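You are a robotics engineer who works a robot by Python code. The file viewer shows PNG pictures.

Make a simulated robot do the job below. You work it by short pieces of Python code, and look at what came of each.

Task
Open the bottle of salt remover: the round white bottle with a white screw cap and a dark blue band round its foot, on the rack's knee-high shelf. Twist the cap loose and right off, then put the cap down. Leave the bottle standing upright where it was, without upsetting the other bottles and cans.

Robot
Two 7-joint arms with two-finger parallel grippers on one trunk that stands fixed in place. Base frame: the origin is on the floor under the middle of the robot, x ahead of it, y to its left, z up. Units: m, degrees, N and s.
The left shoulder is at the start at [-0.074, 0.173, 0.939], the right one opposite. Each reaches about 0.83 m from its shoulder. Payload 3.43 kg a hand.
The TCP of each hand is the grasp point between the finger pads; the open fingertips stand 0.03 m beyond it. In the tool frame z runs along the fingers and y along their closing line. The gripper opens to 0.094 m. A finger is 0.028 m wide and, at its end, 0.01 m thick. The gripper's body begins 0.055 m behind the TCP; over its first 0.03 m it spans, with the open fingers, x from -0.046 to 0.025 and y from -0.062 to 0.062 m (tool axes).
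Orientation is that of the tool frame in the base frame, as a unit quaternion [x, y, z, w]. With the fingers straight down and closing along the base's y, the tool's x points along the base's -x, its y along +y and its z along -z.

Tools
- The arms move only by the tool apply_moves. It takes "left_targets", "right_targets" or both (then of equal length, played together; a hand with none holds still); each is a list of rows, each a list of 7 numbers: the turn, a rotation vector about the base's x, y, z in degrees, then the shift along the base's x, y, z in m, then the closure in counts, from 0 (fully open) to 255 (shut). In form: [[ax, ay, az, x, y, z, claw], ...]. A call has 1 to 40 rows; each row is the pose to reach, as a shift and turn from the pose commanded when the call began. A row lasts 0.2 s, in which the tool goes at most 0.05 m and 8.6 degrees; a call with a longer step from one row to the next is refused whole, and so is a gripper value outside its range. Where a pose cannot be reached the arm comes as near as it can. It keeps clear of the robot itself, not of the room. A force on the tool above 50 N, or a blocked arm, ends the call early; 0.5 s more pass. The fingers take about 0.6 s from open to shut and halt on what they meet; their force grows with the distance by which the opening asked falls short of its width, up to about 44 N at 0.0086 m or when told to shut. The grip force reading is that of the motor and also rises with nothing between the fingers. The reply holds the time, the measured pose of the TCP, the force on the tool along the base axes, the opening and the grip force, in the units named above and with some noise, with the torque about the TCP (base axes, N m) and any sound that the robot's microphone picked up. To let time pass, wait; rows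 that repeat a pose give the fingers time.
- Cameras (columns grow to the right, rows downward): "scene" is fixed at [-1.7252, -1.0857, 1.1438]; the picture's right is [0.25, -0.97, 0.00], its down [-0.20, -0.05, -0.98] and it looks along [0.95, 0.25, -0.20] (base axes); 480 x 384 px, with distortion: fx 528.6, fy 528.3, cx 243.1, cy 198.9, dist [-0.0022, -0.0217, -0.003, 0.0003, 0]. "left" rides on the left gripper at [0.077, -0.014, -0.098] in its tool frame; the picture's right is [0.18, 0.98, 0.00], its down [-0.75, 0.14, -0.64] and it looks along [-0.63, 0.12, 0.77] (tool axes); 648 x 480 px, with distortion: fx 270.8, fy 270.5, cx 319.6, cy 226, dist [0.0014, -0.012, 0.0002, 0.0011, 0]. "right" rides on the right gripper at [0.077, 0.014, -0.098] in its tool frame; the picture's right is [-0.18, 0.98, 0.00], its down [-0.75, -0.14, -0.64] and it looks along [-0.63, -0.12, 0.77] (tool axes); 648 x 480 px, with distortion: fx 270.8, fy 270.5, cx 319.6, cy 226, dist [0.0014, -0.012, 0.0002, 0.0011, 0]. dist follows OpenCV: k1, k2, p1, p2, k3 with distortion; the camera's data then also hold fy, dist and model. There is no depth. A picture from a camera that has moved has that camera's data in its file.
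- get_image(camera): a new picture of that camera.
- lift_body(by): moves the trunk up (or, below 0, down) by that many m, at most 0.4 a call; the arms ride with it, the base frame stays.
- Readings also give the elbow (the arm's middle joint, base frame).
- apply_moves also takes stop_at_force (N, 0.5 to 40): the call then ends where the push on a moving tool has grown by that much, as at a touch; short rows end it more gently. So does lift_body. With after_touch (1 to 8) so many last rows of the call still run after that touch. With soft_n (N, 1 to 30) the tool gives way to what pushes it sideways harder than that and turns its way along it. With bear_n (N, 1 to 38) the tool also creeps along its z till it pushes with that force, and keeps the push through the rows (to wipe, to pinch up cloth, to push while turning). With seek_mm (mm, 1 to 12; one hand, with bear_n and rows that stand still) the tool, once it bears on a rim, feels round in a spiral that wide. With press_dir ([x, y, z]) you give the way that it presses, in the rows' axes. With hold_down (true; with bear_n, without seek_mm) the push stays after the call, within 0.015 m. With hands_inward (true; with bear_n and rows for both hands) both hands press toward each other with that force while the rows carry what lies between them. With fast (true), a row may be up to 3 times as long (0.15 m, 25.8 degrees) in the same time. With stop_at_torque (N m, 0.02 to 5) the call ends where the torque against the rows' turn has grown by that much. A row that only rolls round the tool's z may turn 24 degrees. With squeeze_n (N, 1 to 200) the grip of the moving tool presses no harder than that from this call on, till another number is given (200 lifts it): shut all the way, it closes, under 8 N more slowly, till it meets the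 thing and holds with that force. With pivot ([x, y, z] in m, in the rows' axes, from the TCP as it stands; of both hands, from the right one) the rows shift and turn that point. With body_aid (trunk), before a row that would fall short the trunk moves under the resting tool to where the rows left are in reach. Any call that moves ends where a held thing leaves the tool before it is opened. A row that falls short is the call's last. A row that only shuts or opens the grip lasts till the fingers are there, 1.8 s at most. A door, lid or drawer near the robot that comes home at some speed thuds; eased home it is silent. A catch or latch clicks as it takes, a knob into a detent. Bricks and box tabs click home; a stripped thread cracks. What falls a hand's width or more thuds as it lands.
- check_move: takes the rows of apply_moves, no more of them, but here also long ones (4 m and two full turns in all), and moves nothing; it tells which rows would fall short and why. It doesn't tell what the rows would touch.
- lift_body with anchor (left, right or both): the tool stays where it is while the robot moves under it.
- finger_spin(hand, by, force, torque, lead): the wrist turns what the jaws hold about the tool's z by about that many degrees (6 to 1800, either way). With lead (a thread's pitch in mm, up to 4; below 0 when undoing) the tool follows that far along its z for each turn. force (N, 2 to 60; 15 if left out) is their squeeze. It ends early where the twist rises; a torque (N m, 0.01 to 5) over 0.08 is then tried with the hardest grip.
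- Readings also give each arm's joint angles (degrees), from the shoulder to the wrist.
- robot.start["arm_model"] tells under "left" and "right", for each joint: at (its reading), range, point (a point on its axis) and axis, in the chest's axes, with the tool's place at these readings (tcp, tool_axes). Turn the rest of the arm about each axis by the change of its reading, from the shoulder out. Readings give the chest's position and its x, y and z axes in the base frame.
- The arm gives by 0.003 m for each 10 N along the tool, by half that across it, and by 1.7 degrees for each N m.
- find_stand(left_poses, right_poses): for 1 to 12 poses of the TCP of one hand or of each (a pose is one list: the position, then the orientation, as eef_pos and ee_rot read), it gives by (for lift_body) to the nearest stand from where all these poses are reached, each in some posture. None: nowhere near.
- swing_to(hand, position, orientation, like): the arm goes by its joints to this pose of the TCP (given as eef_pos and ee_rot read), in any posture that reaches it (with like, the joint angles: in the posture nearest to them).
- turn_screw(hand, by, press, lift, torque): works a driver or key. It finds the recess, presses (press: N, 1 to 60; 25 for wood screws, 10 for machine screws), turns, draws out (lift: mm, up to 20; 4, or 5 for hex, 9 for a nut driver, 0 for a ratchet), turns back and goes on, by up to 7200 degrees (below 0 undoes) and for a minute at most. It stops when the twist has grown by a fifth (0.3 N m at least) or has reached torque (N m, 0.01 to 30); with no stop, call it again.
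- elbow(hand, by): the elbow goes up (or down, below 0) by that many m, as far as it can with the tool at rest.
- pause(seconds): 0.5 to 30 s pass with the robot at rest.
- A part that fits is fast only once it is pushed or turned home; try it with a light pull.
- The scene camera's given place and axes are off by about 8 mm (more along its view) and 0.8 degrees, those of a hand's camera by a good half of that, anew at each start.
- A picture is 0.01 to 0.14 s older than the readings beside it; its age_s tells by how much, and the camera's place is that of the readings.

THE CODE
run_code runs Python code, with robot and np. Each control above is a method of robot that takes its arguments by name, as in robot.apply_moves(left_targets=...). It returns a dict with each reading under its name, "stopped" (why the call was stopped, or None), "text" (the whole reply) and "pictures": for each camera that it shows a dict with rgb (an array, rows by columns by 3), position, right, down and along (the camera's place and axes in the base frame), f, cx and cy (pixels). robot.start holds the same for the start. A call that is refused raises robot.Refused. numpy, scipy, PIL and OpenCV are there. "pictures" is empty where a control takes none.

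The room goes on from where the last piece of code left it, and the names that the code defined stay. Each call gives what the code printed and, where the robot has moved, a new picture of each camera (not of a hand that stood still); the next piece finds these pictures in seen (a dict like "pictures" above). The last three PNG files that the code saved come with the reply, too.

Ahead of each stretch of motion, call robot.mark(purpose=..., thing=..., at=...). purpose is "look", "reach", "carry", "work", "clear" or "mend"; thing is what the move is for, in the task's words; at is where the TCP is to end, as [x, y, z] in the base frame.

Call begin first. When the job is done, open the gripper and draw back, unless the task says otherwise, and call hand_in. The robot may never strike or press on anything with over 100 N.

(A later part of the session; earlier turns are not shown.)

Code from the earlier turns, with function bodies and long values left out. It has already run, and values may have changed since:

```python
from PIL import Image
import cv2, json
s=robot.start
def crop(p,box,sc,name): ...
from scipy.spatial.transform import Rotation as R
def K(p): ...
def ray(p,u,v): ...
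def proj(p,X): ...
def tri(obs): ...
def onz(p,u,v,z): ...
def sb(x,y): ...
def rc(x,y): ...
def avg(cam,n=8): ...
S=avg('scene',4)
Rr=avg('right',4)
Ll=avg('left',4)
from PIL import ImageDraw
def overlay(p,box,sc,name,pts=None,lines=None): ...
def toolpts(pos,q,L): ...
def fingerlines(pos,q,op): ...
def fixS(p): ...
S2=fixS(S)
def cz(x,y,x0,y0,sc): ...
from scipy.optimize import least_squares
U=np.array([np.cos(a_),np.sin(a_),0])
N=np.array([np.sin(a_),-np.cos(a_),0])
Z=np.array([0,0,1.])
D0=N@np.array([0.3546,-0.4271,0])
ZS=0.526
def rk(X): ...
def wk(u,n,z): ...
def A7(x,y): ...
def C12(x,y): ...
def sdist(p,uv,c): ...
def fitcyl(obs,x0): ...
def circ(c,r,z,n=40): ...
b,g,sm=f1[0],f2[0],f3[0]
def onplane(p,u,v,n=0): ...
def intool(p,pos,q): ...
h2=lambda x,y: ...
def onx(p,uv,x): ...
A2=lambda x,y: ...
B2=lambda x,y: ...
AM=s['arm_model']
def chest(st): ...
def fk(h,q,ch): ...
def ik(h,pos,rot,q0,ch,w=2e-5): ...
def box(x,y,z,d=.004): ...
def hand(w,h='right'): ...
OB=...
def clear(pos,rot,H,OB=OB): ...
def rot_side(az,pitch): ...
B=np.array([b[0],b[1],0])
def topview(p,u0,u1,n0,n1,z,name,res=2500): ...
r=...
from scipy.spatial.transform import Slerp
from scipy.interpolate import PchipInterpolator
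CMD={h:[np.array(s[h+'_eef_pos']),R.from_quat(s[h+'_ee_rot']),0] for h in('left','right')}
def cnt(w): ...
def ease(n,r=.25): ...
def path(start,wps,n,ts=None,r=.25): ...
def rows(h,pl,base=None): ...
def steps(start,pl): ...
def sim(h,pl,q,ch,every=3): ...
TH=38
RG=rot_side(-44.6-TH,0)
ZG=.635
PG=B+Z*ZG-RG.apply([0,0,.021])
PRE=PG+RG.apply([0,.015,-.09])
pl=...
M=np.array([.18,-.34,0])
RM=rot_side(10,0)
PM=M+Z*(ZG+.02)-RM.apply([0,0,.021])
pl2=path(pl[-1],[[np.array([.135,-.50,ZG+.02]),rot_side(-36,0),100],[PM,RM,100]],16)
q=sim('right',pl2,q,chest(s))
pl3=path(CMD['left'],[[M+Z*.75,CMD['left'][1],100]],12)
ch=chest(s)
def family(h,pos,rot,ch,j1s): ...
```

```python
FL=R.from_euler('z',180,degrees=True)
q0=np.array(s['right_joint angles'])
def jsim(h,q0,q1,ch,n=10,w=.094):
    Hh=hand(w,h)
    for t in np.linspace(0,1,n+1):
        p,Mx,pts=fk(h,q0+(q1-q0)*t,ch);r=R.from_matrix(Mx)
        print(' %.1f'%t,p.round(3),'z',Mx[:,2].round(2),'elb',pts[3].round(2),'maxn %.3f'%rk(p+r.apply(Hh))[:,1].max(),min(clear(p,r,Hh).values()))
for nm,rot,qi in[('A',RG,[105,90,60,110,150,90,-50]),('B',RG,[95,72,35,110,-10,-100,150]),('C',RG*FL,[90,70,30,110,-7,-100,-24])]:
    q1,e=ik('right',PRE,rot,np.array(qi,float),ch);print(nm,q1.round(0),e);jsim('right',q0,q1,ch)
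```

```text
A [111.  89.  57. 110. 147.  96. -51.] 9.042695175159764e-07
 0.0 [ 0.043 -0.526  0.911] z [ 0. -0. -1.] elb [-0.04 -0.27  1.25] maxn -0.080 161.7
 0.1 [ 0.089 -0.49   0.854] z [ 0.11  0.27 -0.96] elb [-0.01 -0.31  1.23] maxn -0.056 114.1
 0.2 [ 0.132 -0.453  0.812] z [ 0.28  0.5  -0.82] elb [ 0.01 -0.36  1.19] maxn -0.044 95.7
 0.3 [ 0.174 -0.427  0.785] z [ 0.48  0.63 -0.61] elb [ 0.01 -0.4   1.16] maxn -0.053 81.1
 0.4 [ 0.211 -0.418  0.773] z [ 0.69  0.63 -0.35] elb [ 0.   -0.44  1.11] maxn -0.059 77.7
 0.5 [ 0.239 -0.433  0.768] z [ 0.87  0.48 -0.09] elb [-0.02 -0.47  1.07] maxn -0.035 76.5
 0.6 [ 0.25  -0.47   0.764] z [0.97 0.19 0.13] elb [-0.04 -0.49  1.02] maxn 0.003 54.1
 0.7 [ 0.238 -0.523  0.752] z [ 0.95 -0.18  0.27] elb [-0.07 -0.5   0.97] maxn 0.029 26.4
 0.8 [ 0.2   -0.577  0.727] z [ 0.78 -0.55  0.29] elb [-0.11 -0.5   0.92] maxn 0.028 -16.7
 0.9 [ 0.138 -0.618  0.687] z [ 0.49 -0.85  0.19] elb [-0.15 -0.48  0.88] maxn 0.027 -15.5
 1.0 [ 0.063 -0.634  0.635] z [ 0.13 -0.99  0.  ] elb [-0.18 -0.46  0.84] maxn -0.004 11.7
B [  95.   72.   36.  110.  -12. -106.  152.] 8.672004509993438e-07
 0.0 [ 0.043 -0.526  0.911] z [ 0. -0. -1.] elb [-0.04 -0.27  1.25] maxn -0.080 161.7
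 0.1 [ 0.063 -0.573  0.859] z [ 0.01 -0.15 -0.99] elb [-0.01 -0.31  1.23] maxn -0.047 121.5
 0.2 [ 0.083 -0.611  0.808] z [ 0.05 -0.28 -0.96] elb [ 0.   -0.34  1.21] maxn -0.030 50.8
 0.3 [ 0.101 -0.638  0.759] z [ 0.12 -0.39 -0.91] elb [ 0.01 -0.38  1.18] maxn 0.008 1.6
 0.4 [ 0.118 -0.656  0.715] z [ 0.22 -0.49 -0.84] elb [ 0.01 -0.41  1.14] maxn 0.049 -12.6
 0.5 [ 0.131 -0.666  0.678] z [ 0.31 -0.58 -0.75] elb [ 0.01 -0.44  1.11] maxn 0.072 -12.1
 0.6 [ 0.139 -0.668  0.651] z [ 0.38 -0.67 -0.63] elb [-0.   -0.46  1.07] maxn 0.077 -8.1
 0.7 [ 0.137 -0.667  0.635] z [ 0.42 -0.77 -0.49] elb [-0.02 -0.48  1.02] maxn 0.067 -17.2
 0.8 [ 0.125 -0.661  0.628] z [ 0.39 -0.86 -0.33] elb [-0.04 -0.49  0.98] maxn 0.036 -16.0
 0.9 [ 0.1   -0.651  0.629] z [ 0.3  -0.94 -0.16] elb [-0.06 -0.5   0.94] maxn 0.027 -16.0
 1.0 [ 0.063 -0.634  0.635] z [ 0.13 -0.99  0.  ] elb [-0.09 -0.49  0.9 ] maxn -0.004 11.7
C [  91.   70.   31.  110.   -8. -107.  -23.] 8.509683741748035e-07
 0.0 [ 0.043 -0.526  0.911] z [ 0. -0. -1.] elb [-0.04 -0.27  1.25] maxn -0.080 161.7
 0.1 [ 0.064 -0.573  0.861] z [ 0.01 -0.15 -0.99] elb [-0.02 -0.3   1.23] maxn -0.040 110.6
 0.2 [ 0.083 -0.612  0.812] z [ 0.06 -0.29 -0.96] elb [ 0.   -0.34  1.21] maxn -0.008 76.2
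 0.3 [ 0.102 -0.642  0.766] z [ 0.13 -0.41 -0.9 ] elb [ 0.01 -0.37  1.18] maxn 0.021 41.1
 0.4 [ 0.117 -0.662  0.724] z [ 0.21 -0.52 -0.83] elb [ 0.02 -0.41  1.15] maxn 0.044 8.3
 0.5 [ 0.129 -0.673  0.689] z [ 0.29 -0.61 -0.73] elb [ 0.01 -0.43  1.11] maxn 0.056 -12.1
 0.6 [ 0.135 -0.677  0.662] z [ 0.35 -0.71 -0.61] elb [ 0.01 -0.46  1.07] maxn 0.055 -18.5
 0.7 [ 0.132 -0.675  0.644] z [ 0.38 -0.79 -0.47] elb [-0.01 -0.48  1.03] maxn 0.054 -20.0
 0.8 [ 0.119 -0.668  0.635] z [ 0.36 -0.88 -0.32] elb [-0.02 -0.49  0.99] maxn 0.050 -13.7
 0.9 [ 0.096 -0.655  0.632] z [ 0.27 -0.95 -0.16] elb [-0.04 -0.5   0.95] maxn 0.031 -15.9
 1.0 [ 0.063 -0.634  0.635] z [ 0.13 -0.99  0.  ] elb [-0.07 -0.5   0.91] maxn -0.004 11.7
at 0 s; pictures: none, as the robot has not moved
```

```python
def probe_roll(h,pl,base=None):
    out=[]
    p,r,g=pl[-1];n=40-len(pl)
    for sg in(1,-1):
        ex=[[p,r*R.from_euler('z',sg*a,degrees=True),g] for a in np.arange(1,n+1)*20][:16]
        t=robot.check_move(**{h+'_targets':rows(h,pl+ex)})['text'];out.append(t[t.find('('):][:110] if '(' in t else t)
    return len(pl),out
for nm,F in(('up',R.identity()),('down',FL)):
    rg=RG*F
    mid=[np.array([.03,-.585,.76]),Slerp([0,1],R.concatenate([CMD['right'][1],rg]))(.55),cnt(.078)]
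    pl=path(CMD['right'],[mid,[PRE,rg,cnt(.066)]],20,[0,.55,1])
    print(nm,steps(CMD['right'],pl))
    q=sim('right',pl,q0,ch,4)
    for az in(-15,10,30):
        rm=rot_side(az,0)*F;PM=M+Z*(ZG+.02)-rm.apply([0,0,.021])
        pl2=path(pl[-1],[[np.array([.125,-.50,ZG+.02]),rot_side((az-83)/2,0)*F,100],[PM,rm,100]],16)
        sim('right',pl2,q,ch,8)
        print(az,robot.check_move(right_targets=rows('right',pl+pl2))['text'])
    print(probe_roll('right',pl))
```

```text
up (np.float64(0.020716709219874216), np.float64(8.290698919532982))
3 [ 59.  -9.  -7. 117. -12.  46. -68.] err 0.0000 elb [-0.03 -0.27  1.25] wr [ 0.06 -0.51  1.08] maxn -0.078 clr 144.5
7 [ 61.   0.   2. 130. -81.  31. -16.] err 0.0000 elb [-0.   -0.31  1.22] wr [ 0.09 -0.46  0.98] maxn -0.076 clr 106.1
11 [  58.   25.    2.  134. -134.   63.   21.] err 0.0000 elb [ 0.05 -0.4   1.13] wr [ 0.08 -0.42  0.84] maxn -0.055 clr 81.8
15 [  54.   53.   -8.  120. -150.   93.   20.] err 0.0000 elb [ 0.1  -0.45  0.99] wr [ 0.05 -0.42  0.69] maxn -0.026 clr 38.4
19 [  53.   64.  -13.  110. -154.  100.   16.] err 0.0000 elb [ 0.1  -0.44  0.93] wr [ 0.04 -0.43  0.64] maxn -0.012 clr 25.6
7 [  17.   86.  -46.  127. -143.  115.   53.] err 0.0000 elb [ 0.22 -0.28  0.84] wr [-0.01 -0.35  0.66] maxn -0.079 clr 85.9
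15 [ -19.  118.  -49.  136. -117.  115.   76.] err 0.0160 elb [ 0.16 -0.06  0.75] wr [-0.03 -0.27  0.66] maxn -0.159 clr 163.1
-15 right hand would fall short: row 34, 35, 36 (row 34: joint 2, 6 at its end (1 is at the shoulder); short by 0.017 m and 4.0 degrees; another posture of the arm reaches the last pose; with body_aid the robot looks for a place from which the rows are in reach)
7 [  12.  103.  -60.  124. -136.  115.   71.] err 0.0000 elb [ 0.2  -0.23  0.77] wr [-0.04 -0.38  0.66] maxn -0.077 clr 78.7
15 [ -20.  118.  -57.  136. -129.  115.   75.] err 0.0893 elb [ 0.17 -0.05  0.76] wr [ 0.   -0.29  0.68] maxn -0.149 clr 156.8
10 right hand would fall short: row 30, 31, 32, 33, 34, 35, 36 (row 30: joint 2, 6 at its end (1 is at the shoulder); short by 0.011 m and 4.0 degrees; another posture of the arm reaches the last pose; with body_aid the robot looks for a place from which the rows are in reach)
7 [  13.  117.  -71.  121. -129.  115.   83.] err 0.0000 elb [ 0.16 -0.21  0.72] wr [-0.06 -0.41  0.66] maxn -0.072 clr 74.8
15 [ -20.  118.  -65.  133. -140.  115.   72.] err 0.1463 elb [ 0.17 -0.06  0.76] wr [ 0.03 -0.31  0.68] maxn -0.146 clr 153.0
30 right hand would fall short: row 29, 30, 31 (row 29: joint 2, 6 at its end (1 is at the shoulder); short by 0.02 m and 9.0 degrees; another posture of the arm reaches the last pose; with body_aid the robot looks for a place from which the rows are in reach)
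(20, ['(row 29: joint 5, 7 at its end (1 is at the shoulder); short by 0.002 m and 12.0 degrees; another posture of t', 'every row is in reach'])
down (np.float64(0.020716709219874216), np.float64(7.721574606527))
3 [ 59. -11. -16. 119.  11.  41. -78.] err 0.0000 elb [-0.04 -0.27  1.25] wr [ 0.01 -0.51  1.08] maxn -0.089 clr 151.2
7 [  49.   -2.  -35.  136.  107.   24. -159.] err 0.0000 elb [-0.03 -0.31  1.23] wr [-0.04 -0.47  0.98] maxn -0.092 clr 122.1
11 [  37.   35.  -49.  140.  159.   76. -169.] err 0.0000 elb [ 0.1 -0.4  1.1] wr [-0.05 -0.44  0.84] maxn -0.073 clr 85.9
15 [  74.   51.   -7.  122.  164.   97. -172.] err 0.0541 elb [ 0.01 -0.48  1.  ] wr [-0.06 -0.45  0.71] maxn -0.029 clr 37.0
19 [  82.   63.    6.  110.  164.  103. -172.] err 0.0715 elb [-0.03 -0.49  0.94] wr [-0.04 -0.45  0.64] maxn -0.012 clr 25.6
7 [  54.   59.  -16.  129.  164.  115. -172.] err 0.0381 elb [ 0.1  -0.45  0.95] wr [-0.01 -0.37  0.68] maxn -0.079 clr 85.9
15 [  21.   63.  -33.  143.  158.  115. -172.] err 0.0895 elb [ 0.21 -0.33  0.96] wr [ 0.02 -0.31  0.73] maxn -0.159 clr 163.1
-15 right hand would fall short: row 13, 14, 15, 16, 17, 18, 19, 20, 21, 22, 23, 24, 25, 26, 27, 28, 29, 30, 31, 32, 33, 34, 35, 36 (row 13: joint 5, 7 at its end (1 is at the shoulder); short by 0.009 m and 3.0 degrees; another posture of the arm reaches the last pose; with body_aid the robot looks for a place from which the rows are in reach)
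7 [  51.   60.  -22.  127.  156.  115. -172.] err 0.0357 elb [ 0.1  -0.44  0.95] wr [-0.03 -0.4   0.68] maxn -0.077 clr 78.7
15 [  35.   63.  -39.  123.  115.  115. -172.] err 0.0859 elb [ 0.16 -0.39  0.95] wr [ 0.   -0.43  0.7 ] maxn -0.149 clr 156.8
10 right hand would fall short: row 13, 14, 15, 16, 17, 18, 19, 20, 21, 22, 23, 24, 25, 26, 27, 28, 29, 30, 31, 32, 33, 34, 35, 36 (row 13: joint 5, 7 at its end (1 is at the shoulder); short by 0.009 m and 3.0 degrees; another posture of the arm reaches the last pose; with body_aid the robot looks for a place from which the rows are in reach)
7 [  54.   61.  -25.  122.  142.  115. -172.] err 0.0361 elb [ 0.09 -0.45  0.95] wr [-0.05 -0.43  0.68] maxn -0.072 clr 74.8
15 [  45.   65.  -33.  104.   92.  115. -172.] err 0.0713 elb [ 0.13 -0.43  0.93] wr [ 0.02 -0.5   0.66] maxn -0.146 clr 153.0
30 right hand would fall short: row 13, 14, 15, 16, 17, 18, 19, 20, 21, 22, 23, 24, 25, 26, 27, 28, 29, 30, 31, 32, 33, 34, 35, 36 (row 13: joint 5, 7 at its end (1 is at the shoulder); short by 0.009 m and 3.0 degrees; another posture of the arm reaches the last pose; with body_aid the robot looks for a place from which the rows are in reach)
(20, ['(row 13: joint 5, 7 at its end (1 is at the shoulder); short by 0.009 m and 3.0 degrees; another posture of th', '(row 13: joint 5, 7 at its end (1 is at the shoulder); short by 0.009 m and 3.0 degrees; another posture of th'])
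at 0 s; pictures: scene
```

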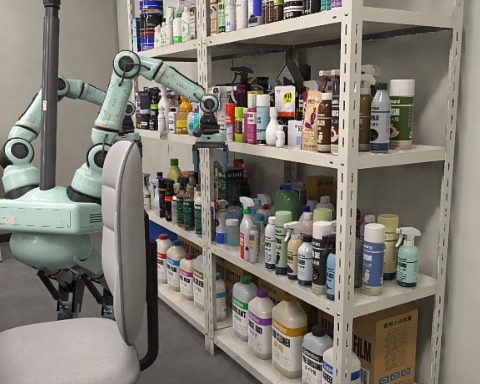

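```python
RGd=RG*FL
def ikj1(h,pos,rot,j1,x0,ch):
    lo,hi=np.array(AM[h]['range']).T
    def f(x):
        p,Mx,_=fk(h,np.r_[j1,x],ch);return np.r_[p-pos,.2*(R.from_matrix(Mx)*rot.inv()).as_rotvec()]
    r=least_squares(f,x0,bounds=(lo[1:],hi[1:]),max_nfev=40);return np.r_[j1,r.x],np.linalg.norm(r.fun)
H94=hand(.094)[::3];res=[]
for x in(-.04,0,.04):
  for y in(-.58,-.61,-.64):
    for z in(.66,.70):
      for pt in(15,30,45):
        rot=rot_side(-80,pt)*FL;pos=np.array([x,y,z])
        q1,e=ikj1('right',pos,rot,102,[60,30,120,-15,-70,-30],ch)
        if e>1e-3: continue
        mx=-1;Ps=[]
        for t in np.linspace(0,1,9):
            p,Mx,_=fk('right',q0+(q1-q0)*t,ch);Ps.append(p);mx=max(mx,rk(p+H94@Mx.T)[:,1].max())
        Ln=np.linalg.norm(np.diff(np.array(Ps+[PRE]),axis=0),axis=1).sum()
        res.append((round(Ln,3),round(mx,3),x,y,z,pt,q1.round(0)))
for r in sorted([r for r in res if r[1]<-.02],key=lambda r:r[0])[:12]: print(r)
```

```text
(np.float64(0.321), np.float64(-0.04), 0.04, -0.61, 0.7, 45, array([102.,  28.,  36., 131.,  15., -44., -17.]))
(np.float64(0.329), np.float64(-0.038), 0.04, -0.61, 0.66, 45, array([102.,  37.,  37., 128.,  15., -50., -22.]))
(np.float64(0.331), np.float64(-0.053), 0.04, -0.58, 0.7, 45, array([102.,  27.,  37., 137.,  16., -49., -16.]))
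(np.float64(0.338), np.float64(-0.061), 0, -0.61, 0.7, 45, array([102.,  26.,  27., 133.,   3., -44.,  -7.]))
(np.float64(0.342), np.float64(-0.031), 0.04, -0.61, 0.7, 30, array([102.,  38.,  37., 134.,   8., -70., -17.]))
(np.float64(0.345), np.float64(-0.065), 0, -0.58, 0.7, 45, array([102.,  26.,  28., 139.,   4., -49.,  -7.]))
(np.float64(0.345), np.float64(-0.047), 0, -0.64, 0.7, 45, array([102.,  27.,  27., 127.,   3., -38.,  -8.]))
(np.float64(0.348), np.float64(-0.046), 0.04, -0.58, 0.66, 45, array([102.,  38.,  38., 134.,  15., -56., -21.]))
(np.float64(0.349), np.float64(-0.03), 0.04, -0.61, 0.66, 30, array([102.,  47.,  37., 130.,   5., -74., -21.]))
(np.float64(0.356), np.float64(-0.054), 0, -0.61, 0.66, 45, array([102.,  35.,  29., 130.,   4., -49., -12.]))
(np.float64(0.361), np.float64(-0.053), 0, -0.61, 0.7, 30, array([102.,  36.,  28., 136.,  -0., -70., -10.]))
(np.float64(0.361), np.float64(-0.047), 0, -0.64, 0.66, 45, array([102.,  36.,  28., 124.,   4., -43., -13.]))
at 0 s; pictures: none, as the robot has not moved
```

```python
P1=np.array([.04,-.61,.68]);R1=rot_side(-82,42)*FL
q1,e=ikj1('right',P1,R1,108,[40,37,130,15,-50,-20],ch);print(q1,e)
jsim('right',q0,q1,ch,6)
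pl=path([P1,R1,0],[[PRE,RGd,cnt(.066)]],8);q=sim('right',pl,q1,ch,2)
plg=path(pl[-1],[[PG,RGd,cnt(.066)]],8);q=sim('right',plg,q,ch,1)
for az in(-25,-10,10):
    rm=rot_side(az,0)*FL;PM=M+Z*(ZG+.02)-rm.apply([0,0,.021])
    pl2=path(plg[-1],[[PRE+Z*.01,RGd,100],[np.array([.11,-.50,ZG+.02]),rot_side((az-83)/2,0)*FL,100],[PM,rm,100]],20,[0,.25,.62,1])
    print(az);sim('right',pl2,q,ch,4)
```

```text
[108.      37.7656  45.0795 130.5885  17.9426 -54.6439 -25.8288] 9.584116483307027e-10
 0.0 [ 0.043 -0.526  0.911] z [ 0. -0. -1.] elb [-0.04 -0.27  1.25] maxn -0.080 161.7
 0.2 [ 0.068 -0.557  0.846] z [ 0.04 -0.12 -0.99] elb [-0.01 -0.3   1.23] maxn -0.050 103.7
 0.3 [ 0.082 -0.578  0.785] z [ 0.1  -0.24 -0.97] elb [-0.   -0.34  1.21] maxn -0.037 78.3
 0.5 [ 0.086 -0.592  0.735] z [ 0.16 -0.35 -0.92] elb [-0.01 -0.38  1.18] maxn -0.041 62.7
 0.7 [ 0.081 -0.6    0.699] z [ 0.19 -0.47 -0.86] elb [-0.02 -0.41  1.15] maxn -0.044 43.6
 0.8 [ 0.066 -0.606  0.68 ] z [ 0.18 -0.61 -0.77] elb [-0.05 -0.44  1.12] maxn -0.033 37.0
 1.0 [ 0.04 -0.61  0.68] z [ 0.1  -0.74 -0.67] elb [-0.09 -0.46  1.1 ] maxn -0.036 43.3
1 [105.  43.  43. 130.  13. -66. -25.] err 0.0000 elb [-0.09 -0.47  1.07] wr [ 0.02 -0.45  0.79] maxn -0.031 clr 38.6
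3 [100.  55.  38. 126.   3. -86. -24.] err 0.0000 elb [-0.09 -0.49  1.  ] wr [ 0.03 -0.43  0.73] maxn -0.022 clr 31.1
5 [  94.   65.   34.  116.   -5. -101.  -24.] err 0.0000 elb [-0.08 -0.5   0.94] wr [ 0.03 -0.43  0.67] maxn -0.015 clr 26.8
7 [  91.   70.   32.  110.   -8. -107.  -23.] err 0.0000 elb [-0.07 -0.5   0.91] wr [ 0.04 -0.43  0.64] maxn -0.012 clr 25.6
0 [  91.   70.   32.  109.   -8. -106.  -23.] err 0.0000 elb [-0.07 -0.5   0.91] wr [ 0.04 -0.43  0.64] maxn -0.009 clr 24.7
1 [  91.   70.   32.  108.   -8. -104.  -23.] err 0.0000 elb [-0.07 -0.5   0.91] wr [ 0.04 -0.45  0.64] maxn 0.001 clr 22.0
2 [  91.   69.   32.  105.   -7. -101.  -23.] err 0.0000 elb [-0.07 -0.5   0.91] wr [ 0.05 -0.46  0.64] maxn 0.014 clr 15.4
3 [ 91.  69.  33. 102.  -7. -98. -23.] err 0.0000 elb [-0.06 -0.5   0.91] wr [ 0.05 -0.47  0.64] maxn 0.028 clr 12.8
4 [ 90.  69.  33.  99.  -7. -95. -23.] err 0.0000 elb [-0.06 -0.5   0.91] wr [ 0.05 -0.49  0.64] maxn 0.041 clr 10.3
5 [ 90.  69.  33.  96.  -6. -92. -23.] err 0.0000 elb [-0.06 -0.5   0.91] wr [ 0.06 -0.5   0.64] maxn 0.054 clr 5.3
6 [ 89.  69.  33.  93.  -6. -90. -23.] err 0.0000 elb [-0.06 -0.5   0.91] wr [ 0.06 -0.51  0.64] maxn 0.064 clr -1.7
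7 [ 89.  69.  33.  93.  -6. -90. -23.] err 0.0000 elb [-0.06 -0.5   0.91] wr [ 0.06 -0.52  0.64] maxn 0.068 clr -2.7
-25
3 [ 91.  68.  33. 102.  -7. -97. -23.] err 0.0000 elb [-0.07 -0.5   0.92] wr [ 0.05 -0.48  0.64] maxn 0.028 clr 19.7
7 [  91.   68.   27.  119.  -17. -111.  -23.] err 0.0000 elb [-0.07 -0.5   0.92] wr [ 0.01 -0.4   0.65] maxn -0.041 clr 41.5
11 [  89.   71.   22.  129.  -40. -115.  -34.] err 0.0000 elb [-0.06 -0.5   0.9 ] wr [-0.01 -0.33  0.66] maxn -0.090 clr 100.7
15 [  83.   77.   16.  135.  -59. -115.  -48.] err 0.0000 elb [-0.04 -0.49  0.86] wr [-0.03 -0.27  0.66] maxn -0.143 clr 145.1
19 [  77.   79.   13.  136.  -64. -115.  -54.] err 0.0000 elb [-0.01 -0.48  0.84] wr [-0.02 -0.24  0.66] maxn -0.164 clr 167.7
-10
3 [ 91.  68.  33. 102.  -7. -97. -23.] err 0.0000 elb [-0.07 -0.5   0.92] wr [ 0.05 -0.48  0.64] maxn 0.028 clr 19.7
7 [  91.   67.   26.  119.  -19. -110.  -23.] err 0.0000 elb [-0.07 -0.5   0.92] wr [ 0.   -0.4   0.65] maxn -0.042 clr 42.7
11 [  84.   67.   12.  128.  -43. -115.  -27.] err 0.0000 elb [-0.04 -0.49  0.92] wr [-0.03 -0.35  0.66] maxn -0.095 clr 96.1
15 [  75.   70.    3.  132.  -64. -114.  -37.] err 0.0000 elb [ 0.   -0.48  0.9 ] wr [-0.05 -0.31  0.66] maxn -0.135 clr 136.9
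19 [  70.   71.    0.  133.  -70. -112.  -42.] err 0.0000 elb [ 0.03 -0.48  0.89] wr [-0.04 -0.3   0.66] maxn -0.156 clr 161.2
10
3 [ 91.  68.  33. 102.  -7. -97. -23.] err 0.0000 elb [-0.07 -0.5   0.92] wr [ 0.05 -0.48  0.64] maxn 0.028 clr 19.7
7 [  92.   66.   24.  119.  -22. -109.  -22.] err 0.0000 elb [-0.07 -0.5   0.93] wr [-0.01 -0.4   0.65] maxn -0.043 clr 44.5
11 [  85.   65.    8.  125.  -54. -110.  -24.] err 0.0000 elb [-0.04 -0.5   0.93] wr [-0.06 -0.38  0.66] maxn -0.089 clr 90.0
15 [  75.   64.   -2.  125.  -79. -105.  -28.] err 0.0000 elb [ 0.   -0.49  0.93] wr [-0.06 -0.38  0.66] maxn -0.127 clr 128.4
19 [  70.   64.   -4.  124.  -86. -101.  -29.] err 0.0000 elb [ 0.03 -0.48  0.93] wr [-0.04 -0.38  0.66] maxn -0.149 clr 156.8
at 0 s; pictures: none, as the robot has not moved
```

```python
robot.mark(purpose="reach",thing="bottle of salt remover",at=[float(v) for v in PG])
st=robot.swing_to(hand='right',position=P1.tolist(),orientation=R1.as_quat().tolist(),like=q1.tolist())
print(st['text'])
CMD['right']=[P1,R1,0]
st1=st;V1=avg('right',3);SV1=fixS(avg('scene',3))
L=[circ(b,b[2],ZS),circ(b,b[2],.665),circ(b,.0165,.716),circ(b,.0165,.693),circ(g,g[2],ZS),circ(g,g[2],.745),circ(sm,sm[2],ZS),circ(sm,.01,.667),np.array([wk(u,0,ZS) for u in np.linspace(-.7,-.3,20)])]
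overlay(V1,(0,0,648,480),2,'a.png',lines=L)
```

```text
time_s: 3.0
left_eef_pos: [0.3596, -0.0528, 0.8869]
left_ee_rot: [0.0, 1.0, 0.0, 0.0]
left_contact_force: [-0.1, 0.0, 0.4]
left_torque: [-0.03, 0.0, -0.02]
left_opening: 0.0939
left_grasp_force: 0.1
left_joint angles: [-37.6, 35.1, -2.4, 82.7, -22.7, 67.2, 43.6]
left_elbow: [0.1419, 0.1351, 1.1798]
right_eef_pos: [0.0403, -0.6096, 0.6799]
right_ee_rot: [0.599, 0.691, -0.265, 0.305]
right_contact_force: [0.3, 0.6, 1.0]
right_torque: [0.0, 0.01, -0.05]
right_opening: 0.0938
right_grasp_force: 0.0
right_joint angles: [105.5, 35.8, 41.9, 130.6, 17.6, -53.2, -23.2]
right_elbow: [-0.0794, -0.456, 1.1021]
trunk travel left (down, up): [-0.216, 0.119]
chest position: [-0.1038, -0.0, 0.945]
chest axes: [[0.9841, 0.0, -0.1775], [0.0, 1.0, 0.0], [0.1775, 0.0, 0.9841]]
at 3 s; pictures: scene, right, a.png
```

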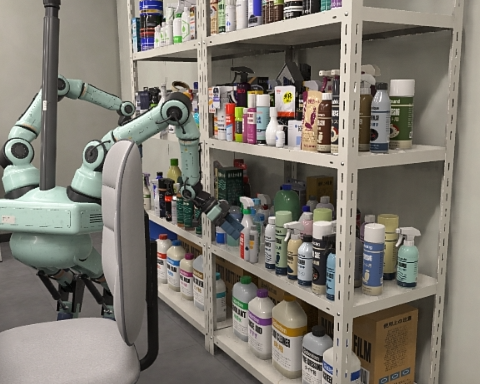

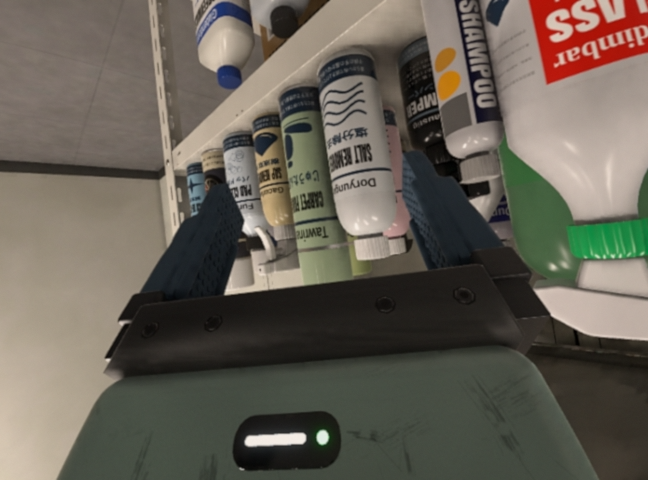

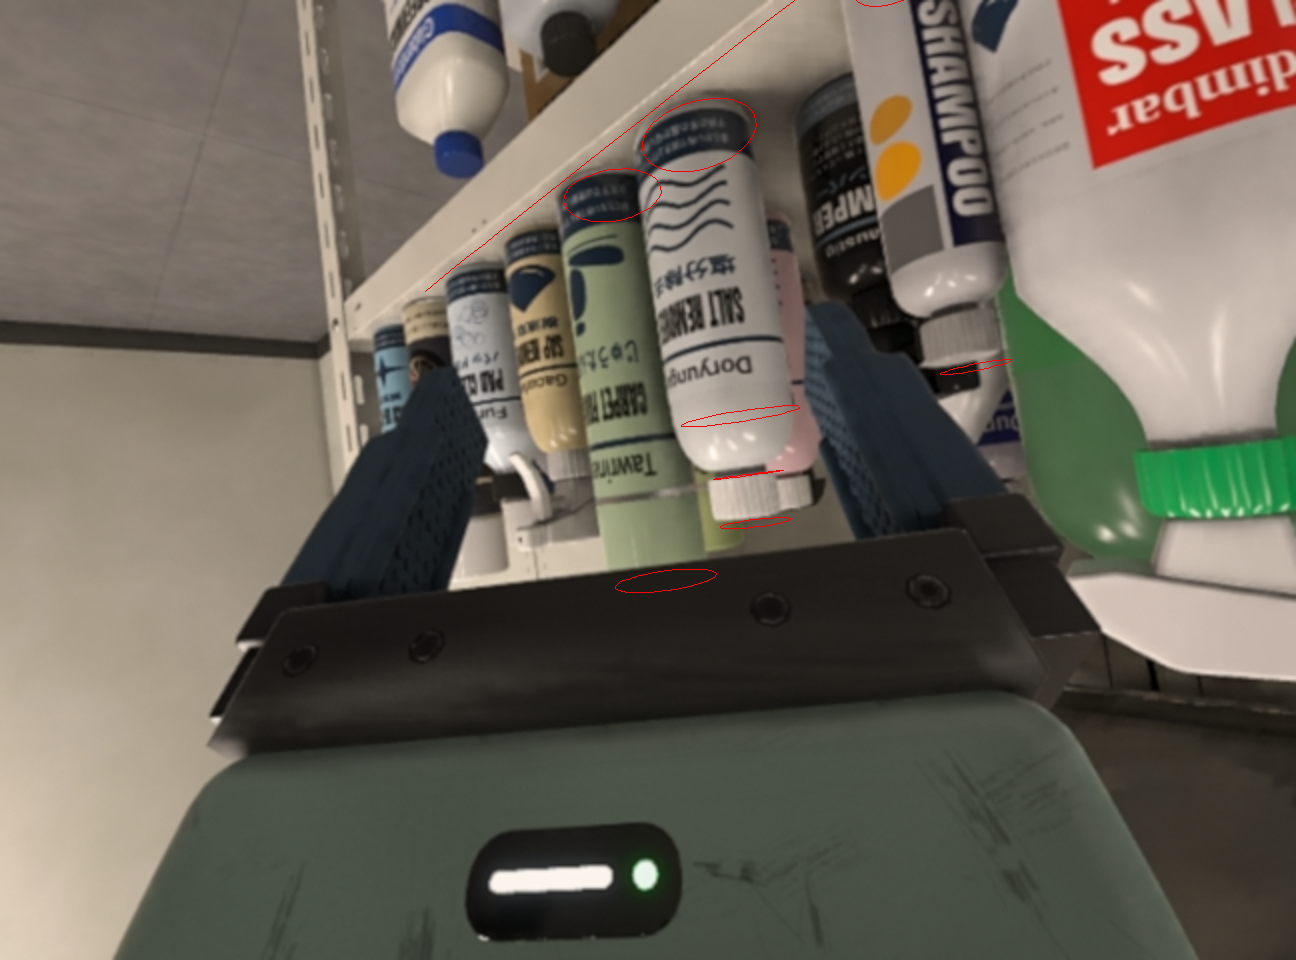

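```python
def brief(st,hs=('left','right')):
    print('t',st['time_s'],'stopped',st['stopped'])
    for h in hs: print(h,st[h+'_eef_pos'],st[h+'_ee_rot'],'F',st[h+'_contact_force'],'T',st[h+'_torque'],'op',st[h+'_opening'],st[h+'_grasp_force'],st[h+'_joint angles'],st[h+'_elbow'])
    for ln in st['text'].split('\n'):
        if not ln.startswith(('left_','right_','time_s','trunk','chest')): print('  |',ln)
def go(left=None,right=None,**kw):
    a={}
    for h,pl in(('left',left),('right',right)):
        if pl: a[h+'_targets']=rows(h,pl)
    st=robot.apply_moves(**a,**kw)
    for h,pl in(('left',left),('right',right)):
        if pl:
            CMD[h]=list(pl[-1]) if not st['stopped'] else [np.array(st[h+'_eef_pos']),R.from_quat(st[h+'_ee_rot']),pl[-1][2]]
    brief(st);return st
pl=path(CMD['right'],[[PRE,RGd,cnt(.066)]],8)
print(steps(CMD['right'],pl),robot.check_move(right_targets=rows('right',pl))['text'])
st2=go(right=pl);V2=avg('right',3);SV2=fixS(avg('scene',3))
print(PRE,RGd.as_quat())
overlay(V2,(0,0,648,480),2,'a.png',lines=L)
crop(V1,(250,20,520,300),4.5,'b.png')
crop(V2,(200,0,520,300),4,'c.png')
```

```text
(np.float64(0.009305412396339006), np.float64(7.000681977444461)) every row is in reach
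t 5.0 stopped None
left [0.3598, -0.0529, 0.8871] [0.0, 1.0, 0.0, 0.0] F [0.8, 0.2, -0.5] T [0.02, 0.01, 0.02] op 0.0939 0.0 [-37.6, 35.0, -2.4, 82.5, -22.7, 67.3, 43.5] [0.1398, 0.1351, 1.1733]
right [0.0625, -0.6352, 0.6346] [0.468, 0.531, -0.465, 0.532] F [-0.7, 0.2, 0.6] T [0.0, 0.0, 0.01] op 0.067 0.0 [89.5, 68.5, 29.4, 110.4, -6.1, -106.7, -21.0] [-0.0579, -0.4981, 0.9117]
  | right joints allow a turn about the tool's z of: [240.0, -240.0]
[ 0.0626 -0.6341  0.635 ] [-0.4667 -0.5312  0.4667 -0.5312]
at 5 s; pictures: scene, right, a.png, b.png, c.png
```

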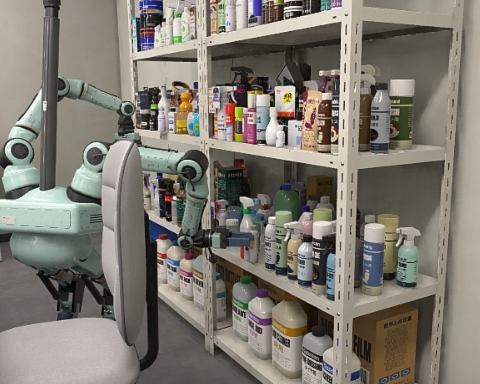

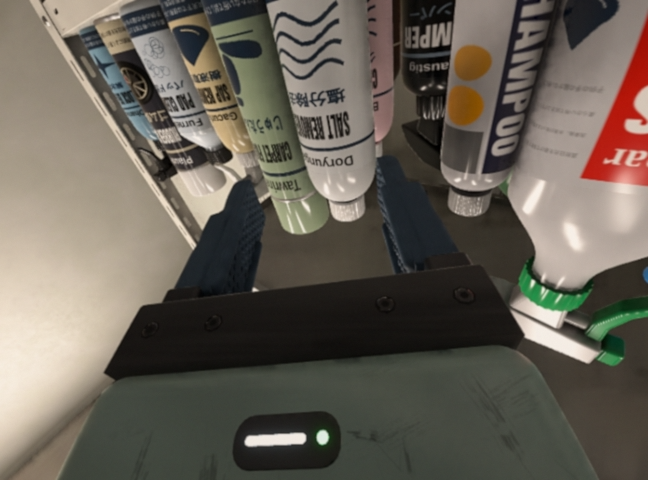

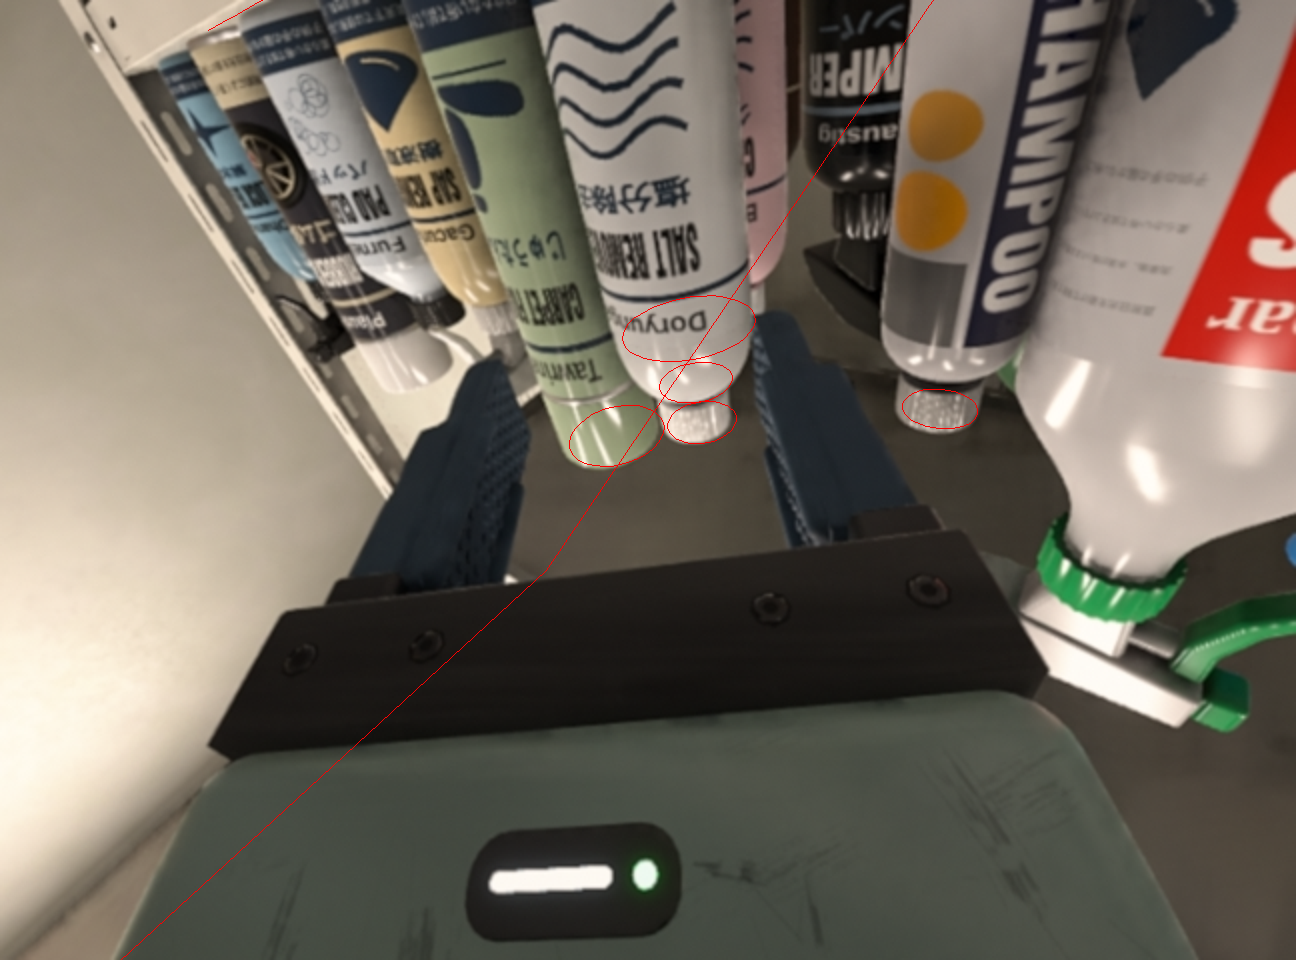

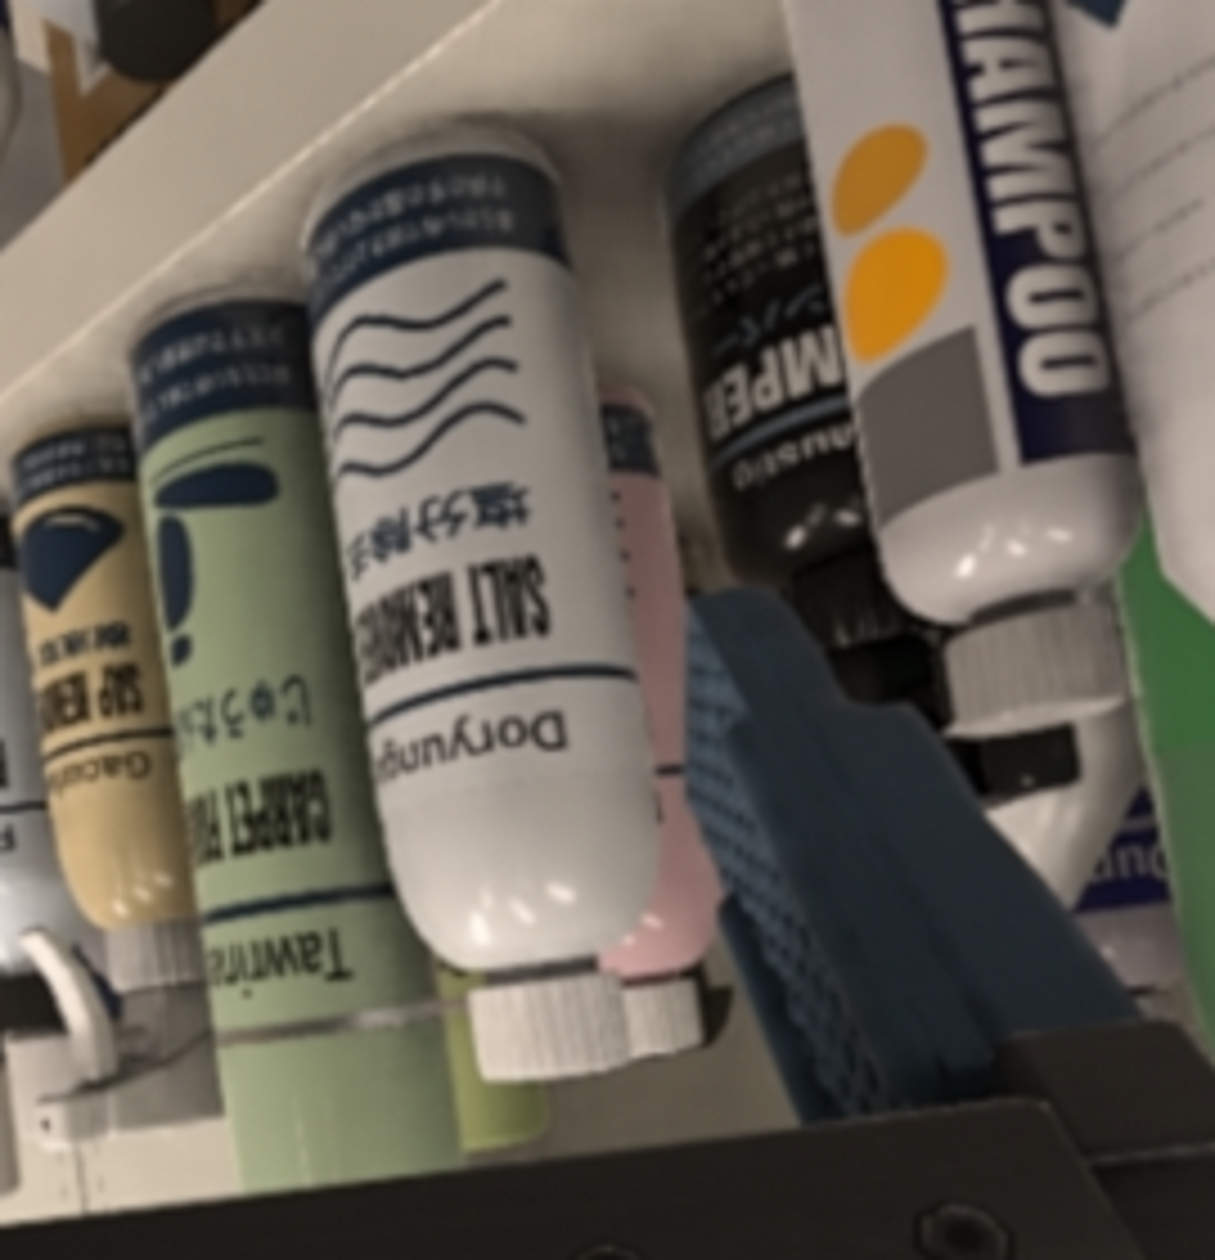

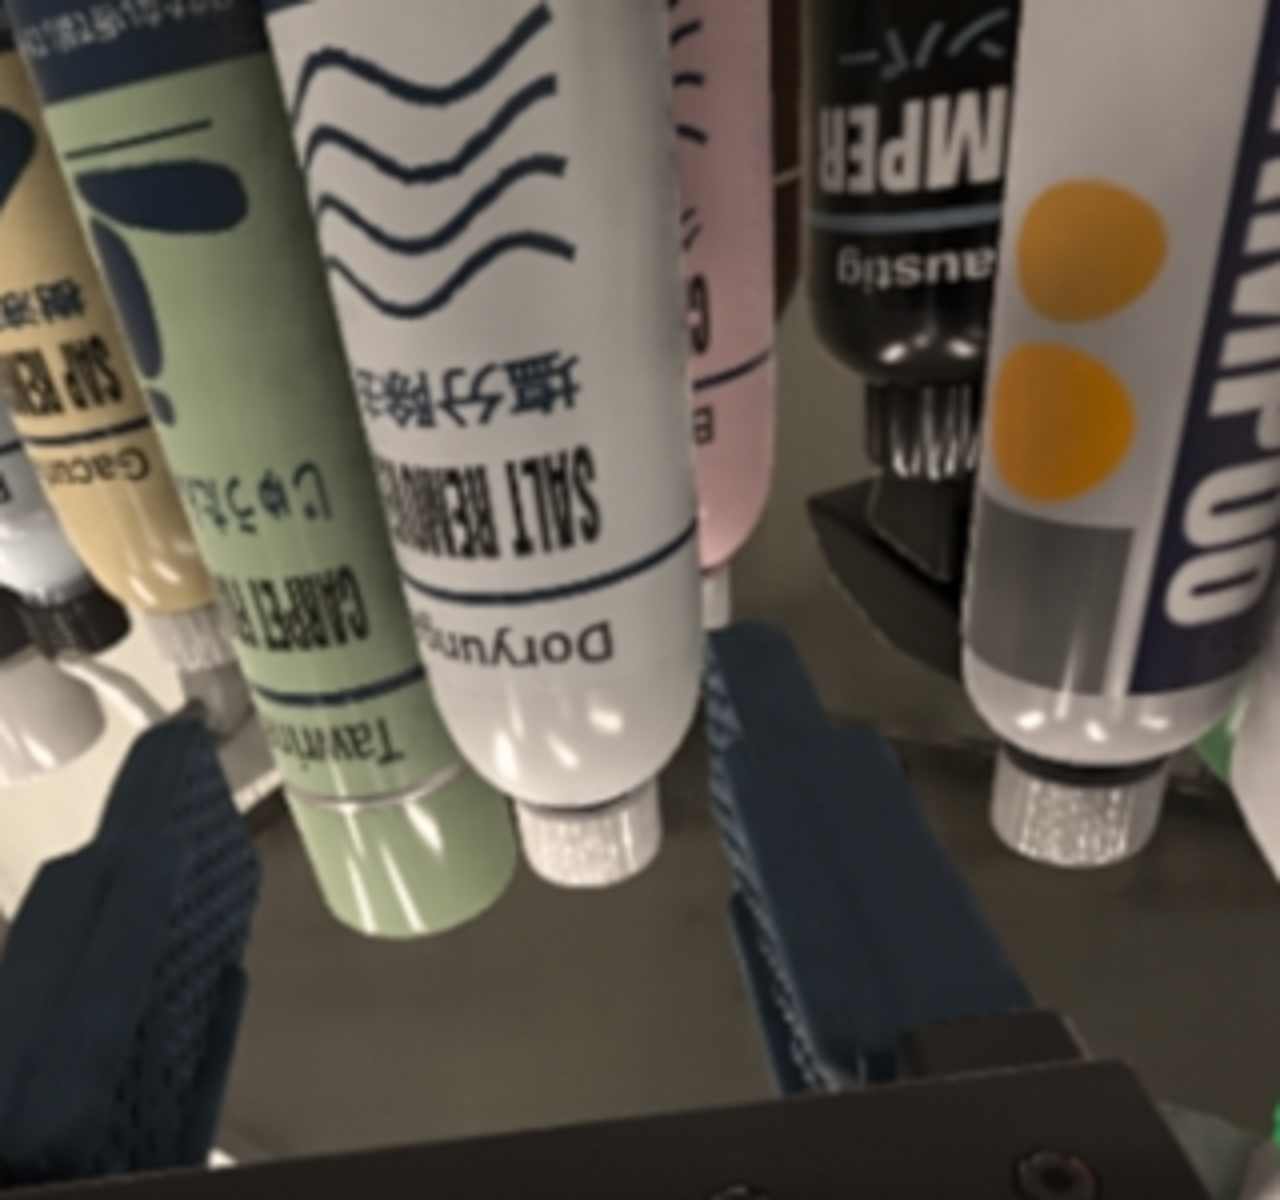

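```python
from scipy.ndimage import map_coordinates, gaussian_filter1d
def edge(p,a,c,n=8,w=2.0):
    a,c=np.array(a),np.array(c);t=(c-a)/np.linalg.norm(c-a);nr=np.array([-t[1],t[0]]);im=p['rgb'].astype(float)
    ss=np.arange(-w-1,w+1.01,.1);ts=np.linspace(0,1,n);offs=[]
    for k in ts:
        m=a+(c-a)*k;pr=0
        for dt in(-2,-1,0,1,2):
            P=m+dt*t+ss[:,None]*nr
            pr=pr+np.stack([map_coordinates(im[...,i],[P[:,1],P[:,0]],order=1) for i in range(3)],1)
        gr=np.linalg.norm(gaussian_filter1d(pr,5,axis=0,order=1),axis=1);gr[np.abs(ss)>w]=0
        offs.append(ss[gr.argmax()])
    r=least_squares(lambda x:x[0]+x[1]*ts-np.array(offs),[0,0],loss='cauchy',f_scale=.3).x
    return [tuple(a+r[0]*nr),tuple(c+(r[0]+r[1])*nr)]
v1=lambda x,y:cz(x,y,250,20,4.5);v2=lambda x,y:cz(x,y,200,0,4)
SIL={'salt':[(Rr,A7(450,384),A7(600,255)),(Rr,A7(815,405),A7(700,570)),(V1,v1(315,350),v1(378,790)),(V1,v1(585,310),v1(650,760)),(V2,v2(272,30),v2(420,660)),(V2,v2(667,20),v2(700,600))],
'green':[(Rr,A7(100,210),A7(340,75)),(Rr,A7(540,295),A7(200,578)),(V1,v1(140,460),v1(238,1170)),(V2,v2(52,115),v2(315,870))],
'small':[(Rr,A7(1060,460),A7(1000,605)),(V1,v1(785,30),v1(872,510)),(V1,v1(1062,60),v1(1135,440)),(V2,v2(1020,20),v2(966,600))],
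'cap':[(V1,v1(470,1000),v1(478,1060)),(V2,v2(516,812),v2(524,845)),(V2,v2(658,790),v2(661,820))]}
SO={k:[(p,uv) for p,a,c in v for uv in edge(p,a,c)] for k,v in SIL.items()}
SO['green']+=[(V1,v1(462,1160)),(V2,v2(514,830))]
SO['cap']+=[(V1,v1(627,1030))]
def bright(p,gm=.5):
    p=dict(p);p['rgb']=(255*(p['rgb']/255.)**gm).astype(np.uint8);return p
crop(bright(V2),(200,140,440,260),5.5,'a.png')
crop(bright(V1),(200,140,440,260),5.5,'b.png')
crop(Rr,(200,140,440,260),5.5,'c.png')
for k,x0 in(('salt',b),('green',g),('small',sm),('cap',[b[0],b[1],.016])):
    f=fitcyl(SO[k],x0);print(k,f[0],(f[1]*1000).round(1))
```

```text
salt [ 0.0876 -0.7341  0.0282] [-0.5 -0.  -0.   0.4  1.3  0.9 -0.7 -1.8 -0.9 -0.9  1.2  0.9]
green [ 0.0444 -0.7766  0.0275] [-0.1  0.   1.   0.1  1.1  1.1 -2.6  0.3 -1.8  0.8]
small [ 0.1465 -0.6547  0.0162] [ 0.3 -0.3  1.1  1.  -0.1  0.1 -1.2 -0.9]
cap [ 0.0903 -0.7511  0.0167] [-0.2 -0.2  0.2  0.1  0.3  0.2 -0.6]
at 5 s; pictures: a.png, b.png, c.png
```

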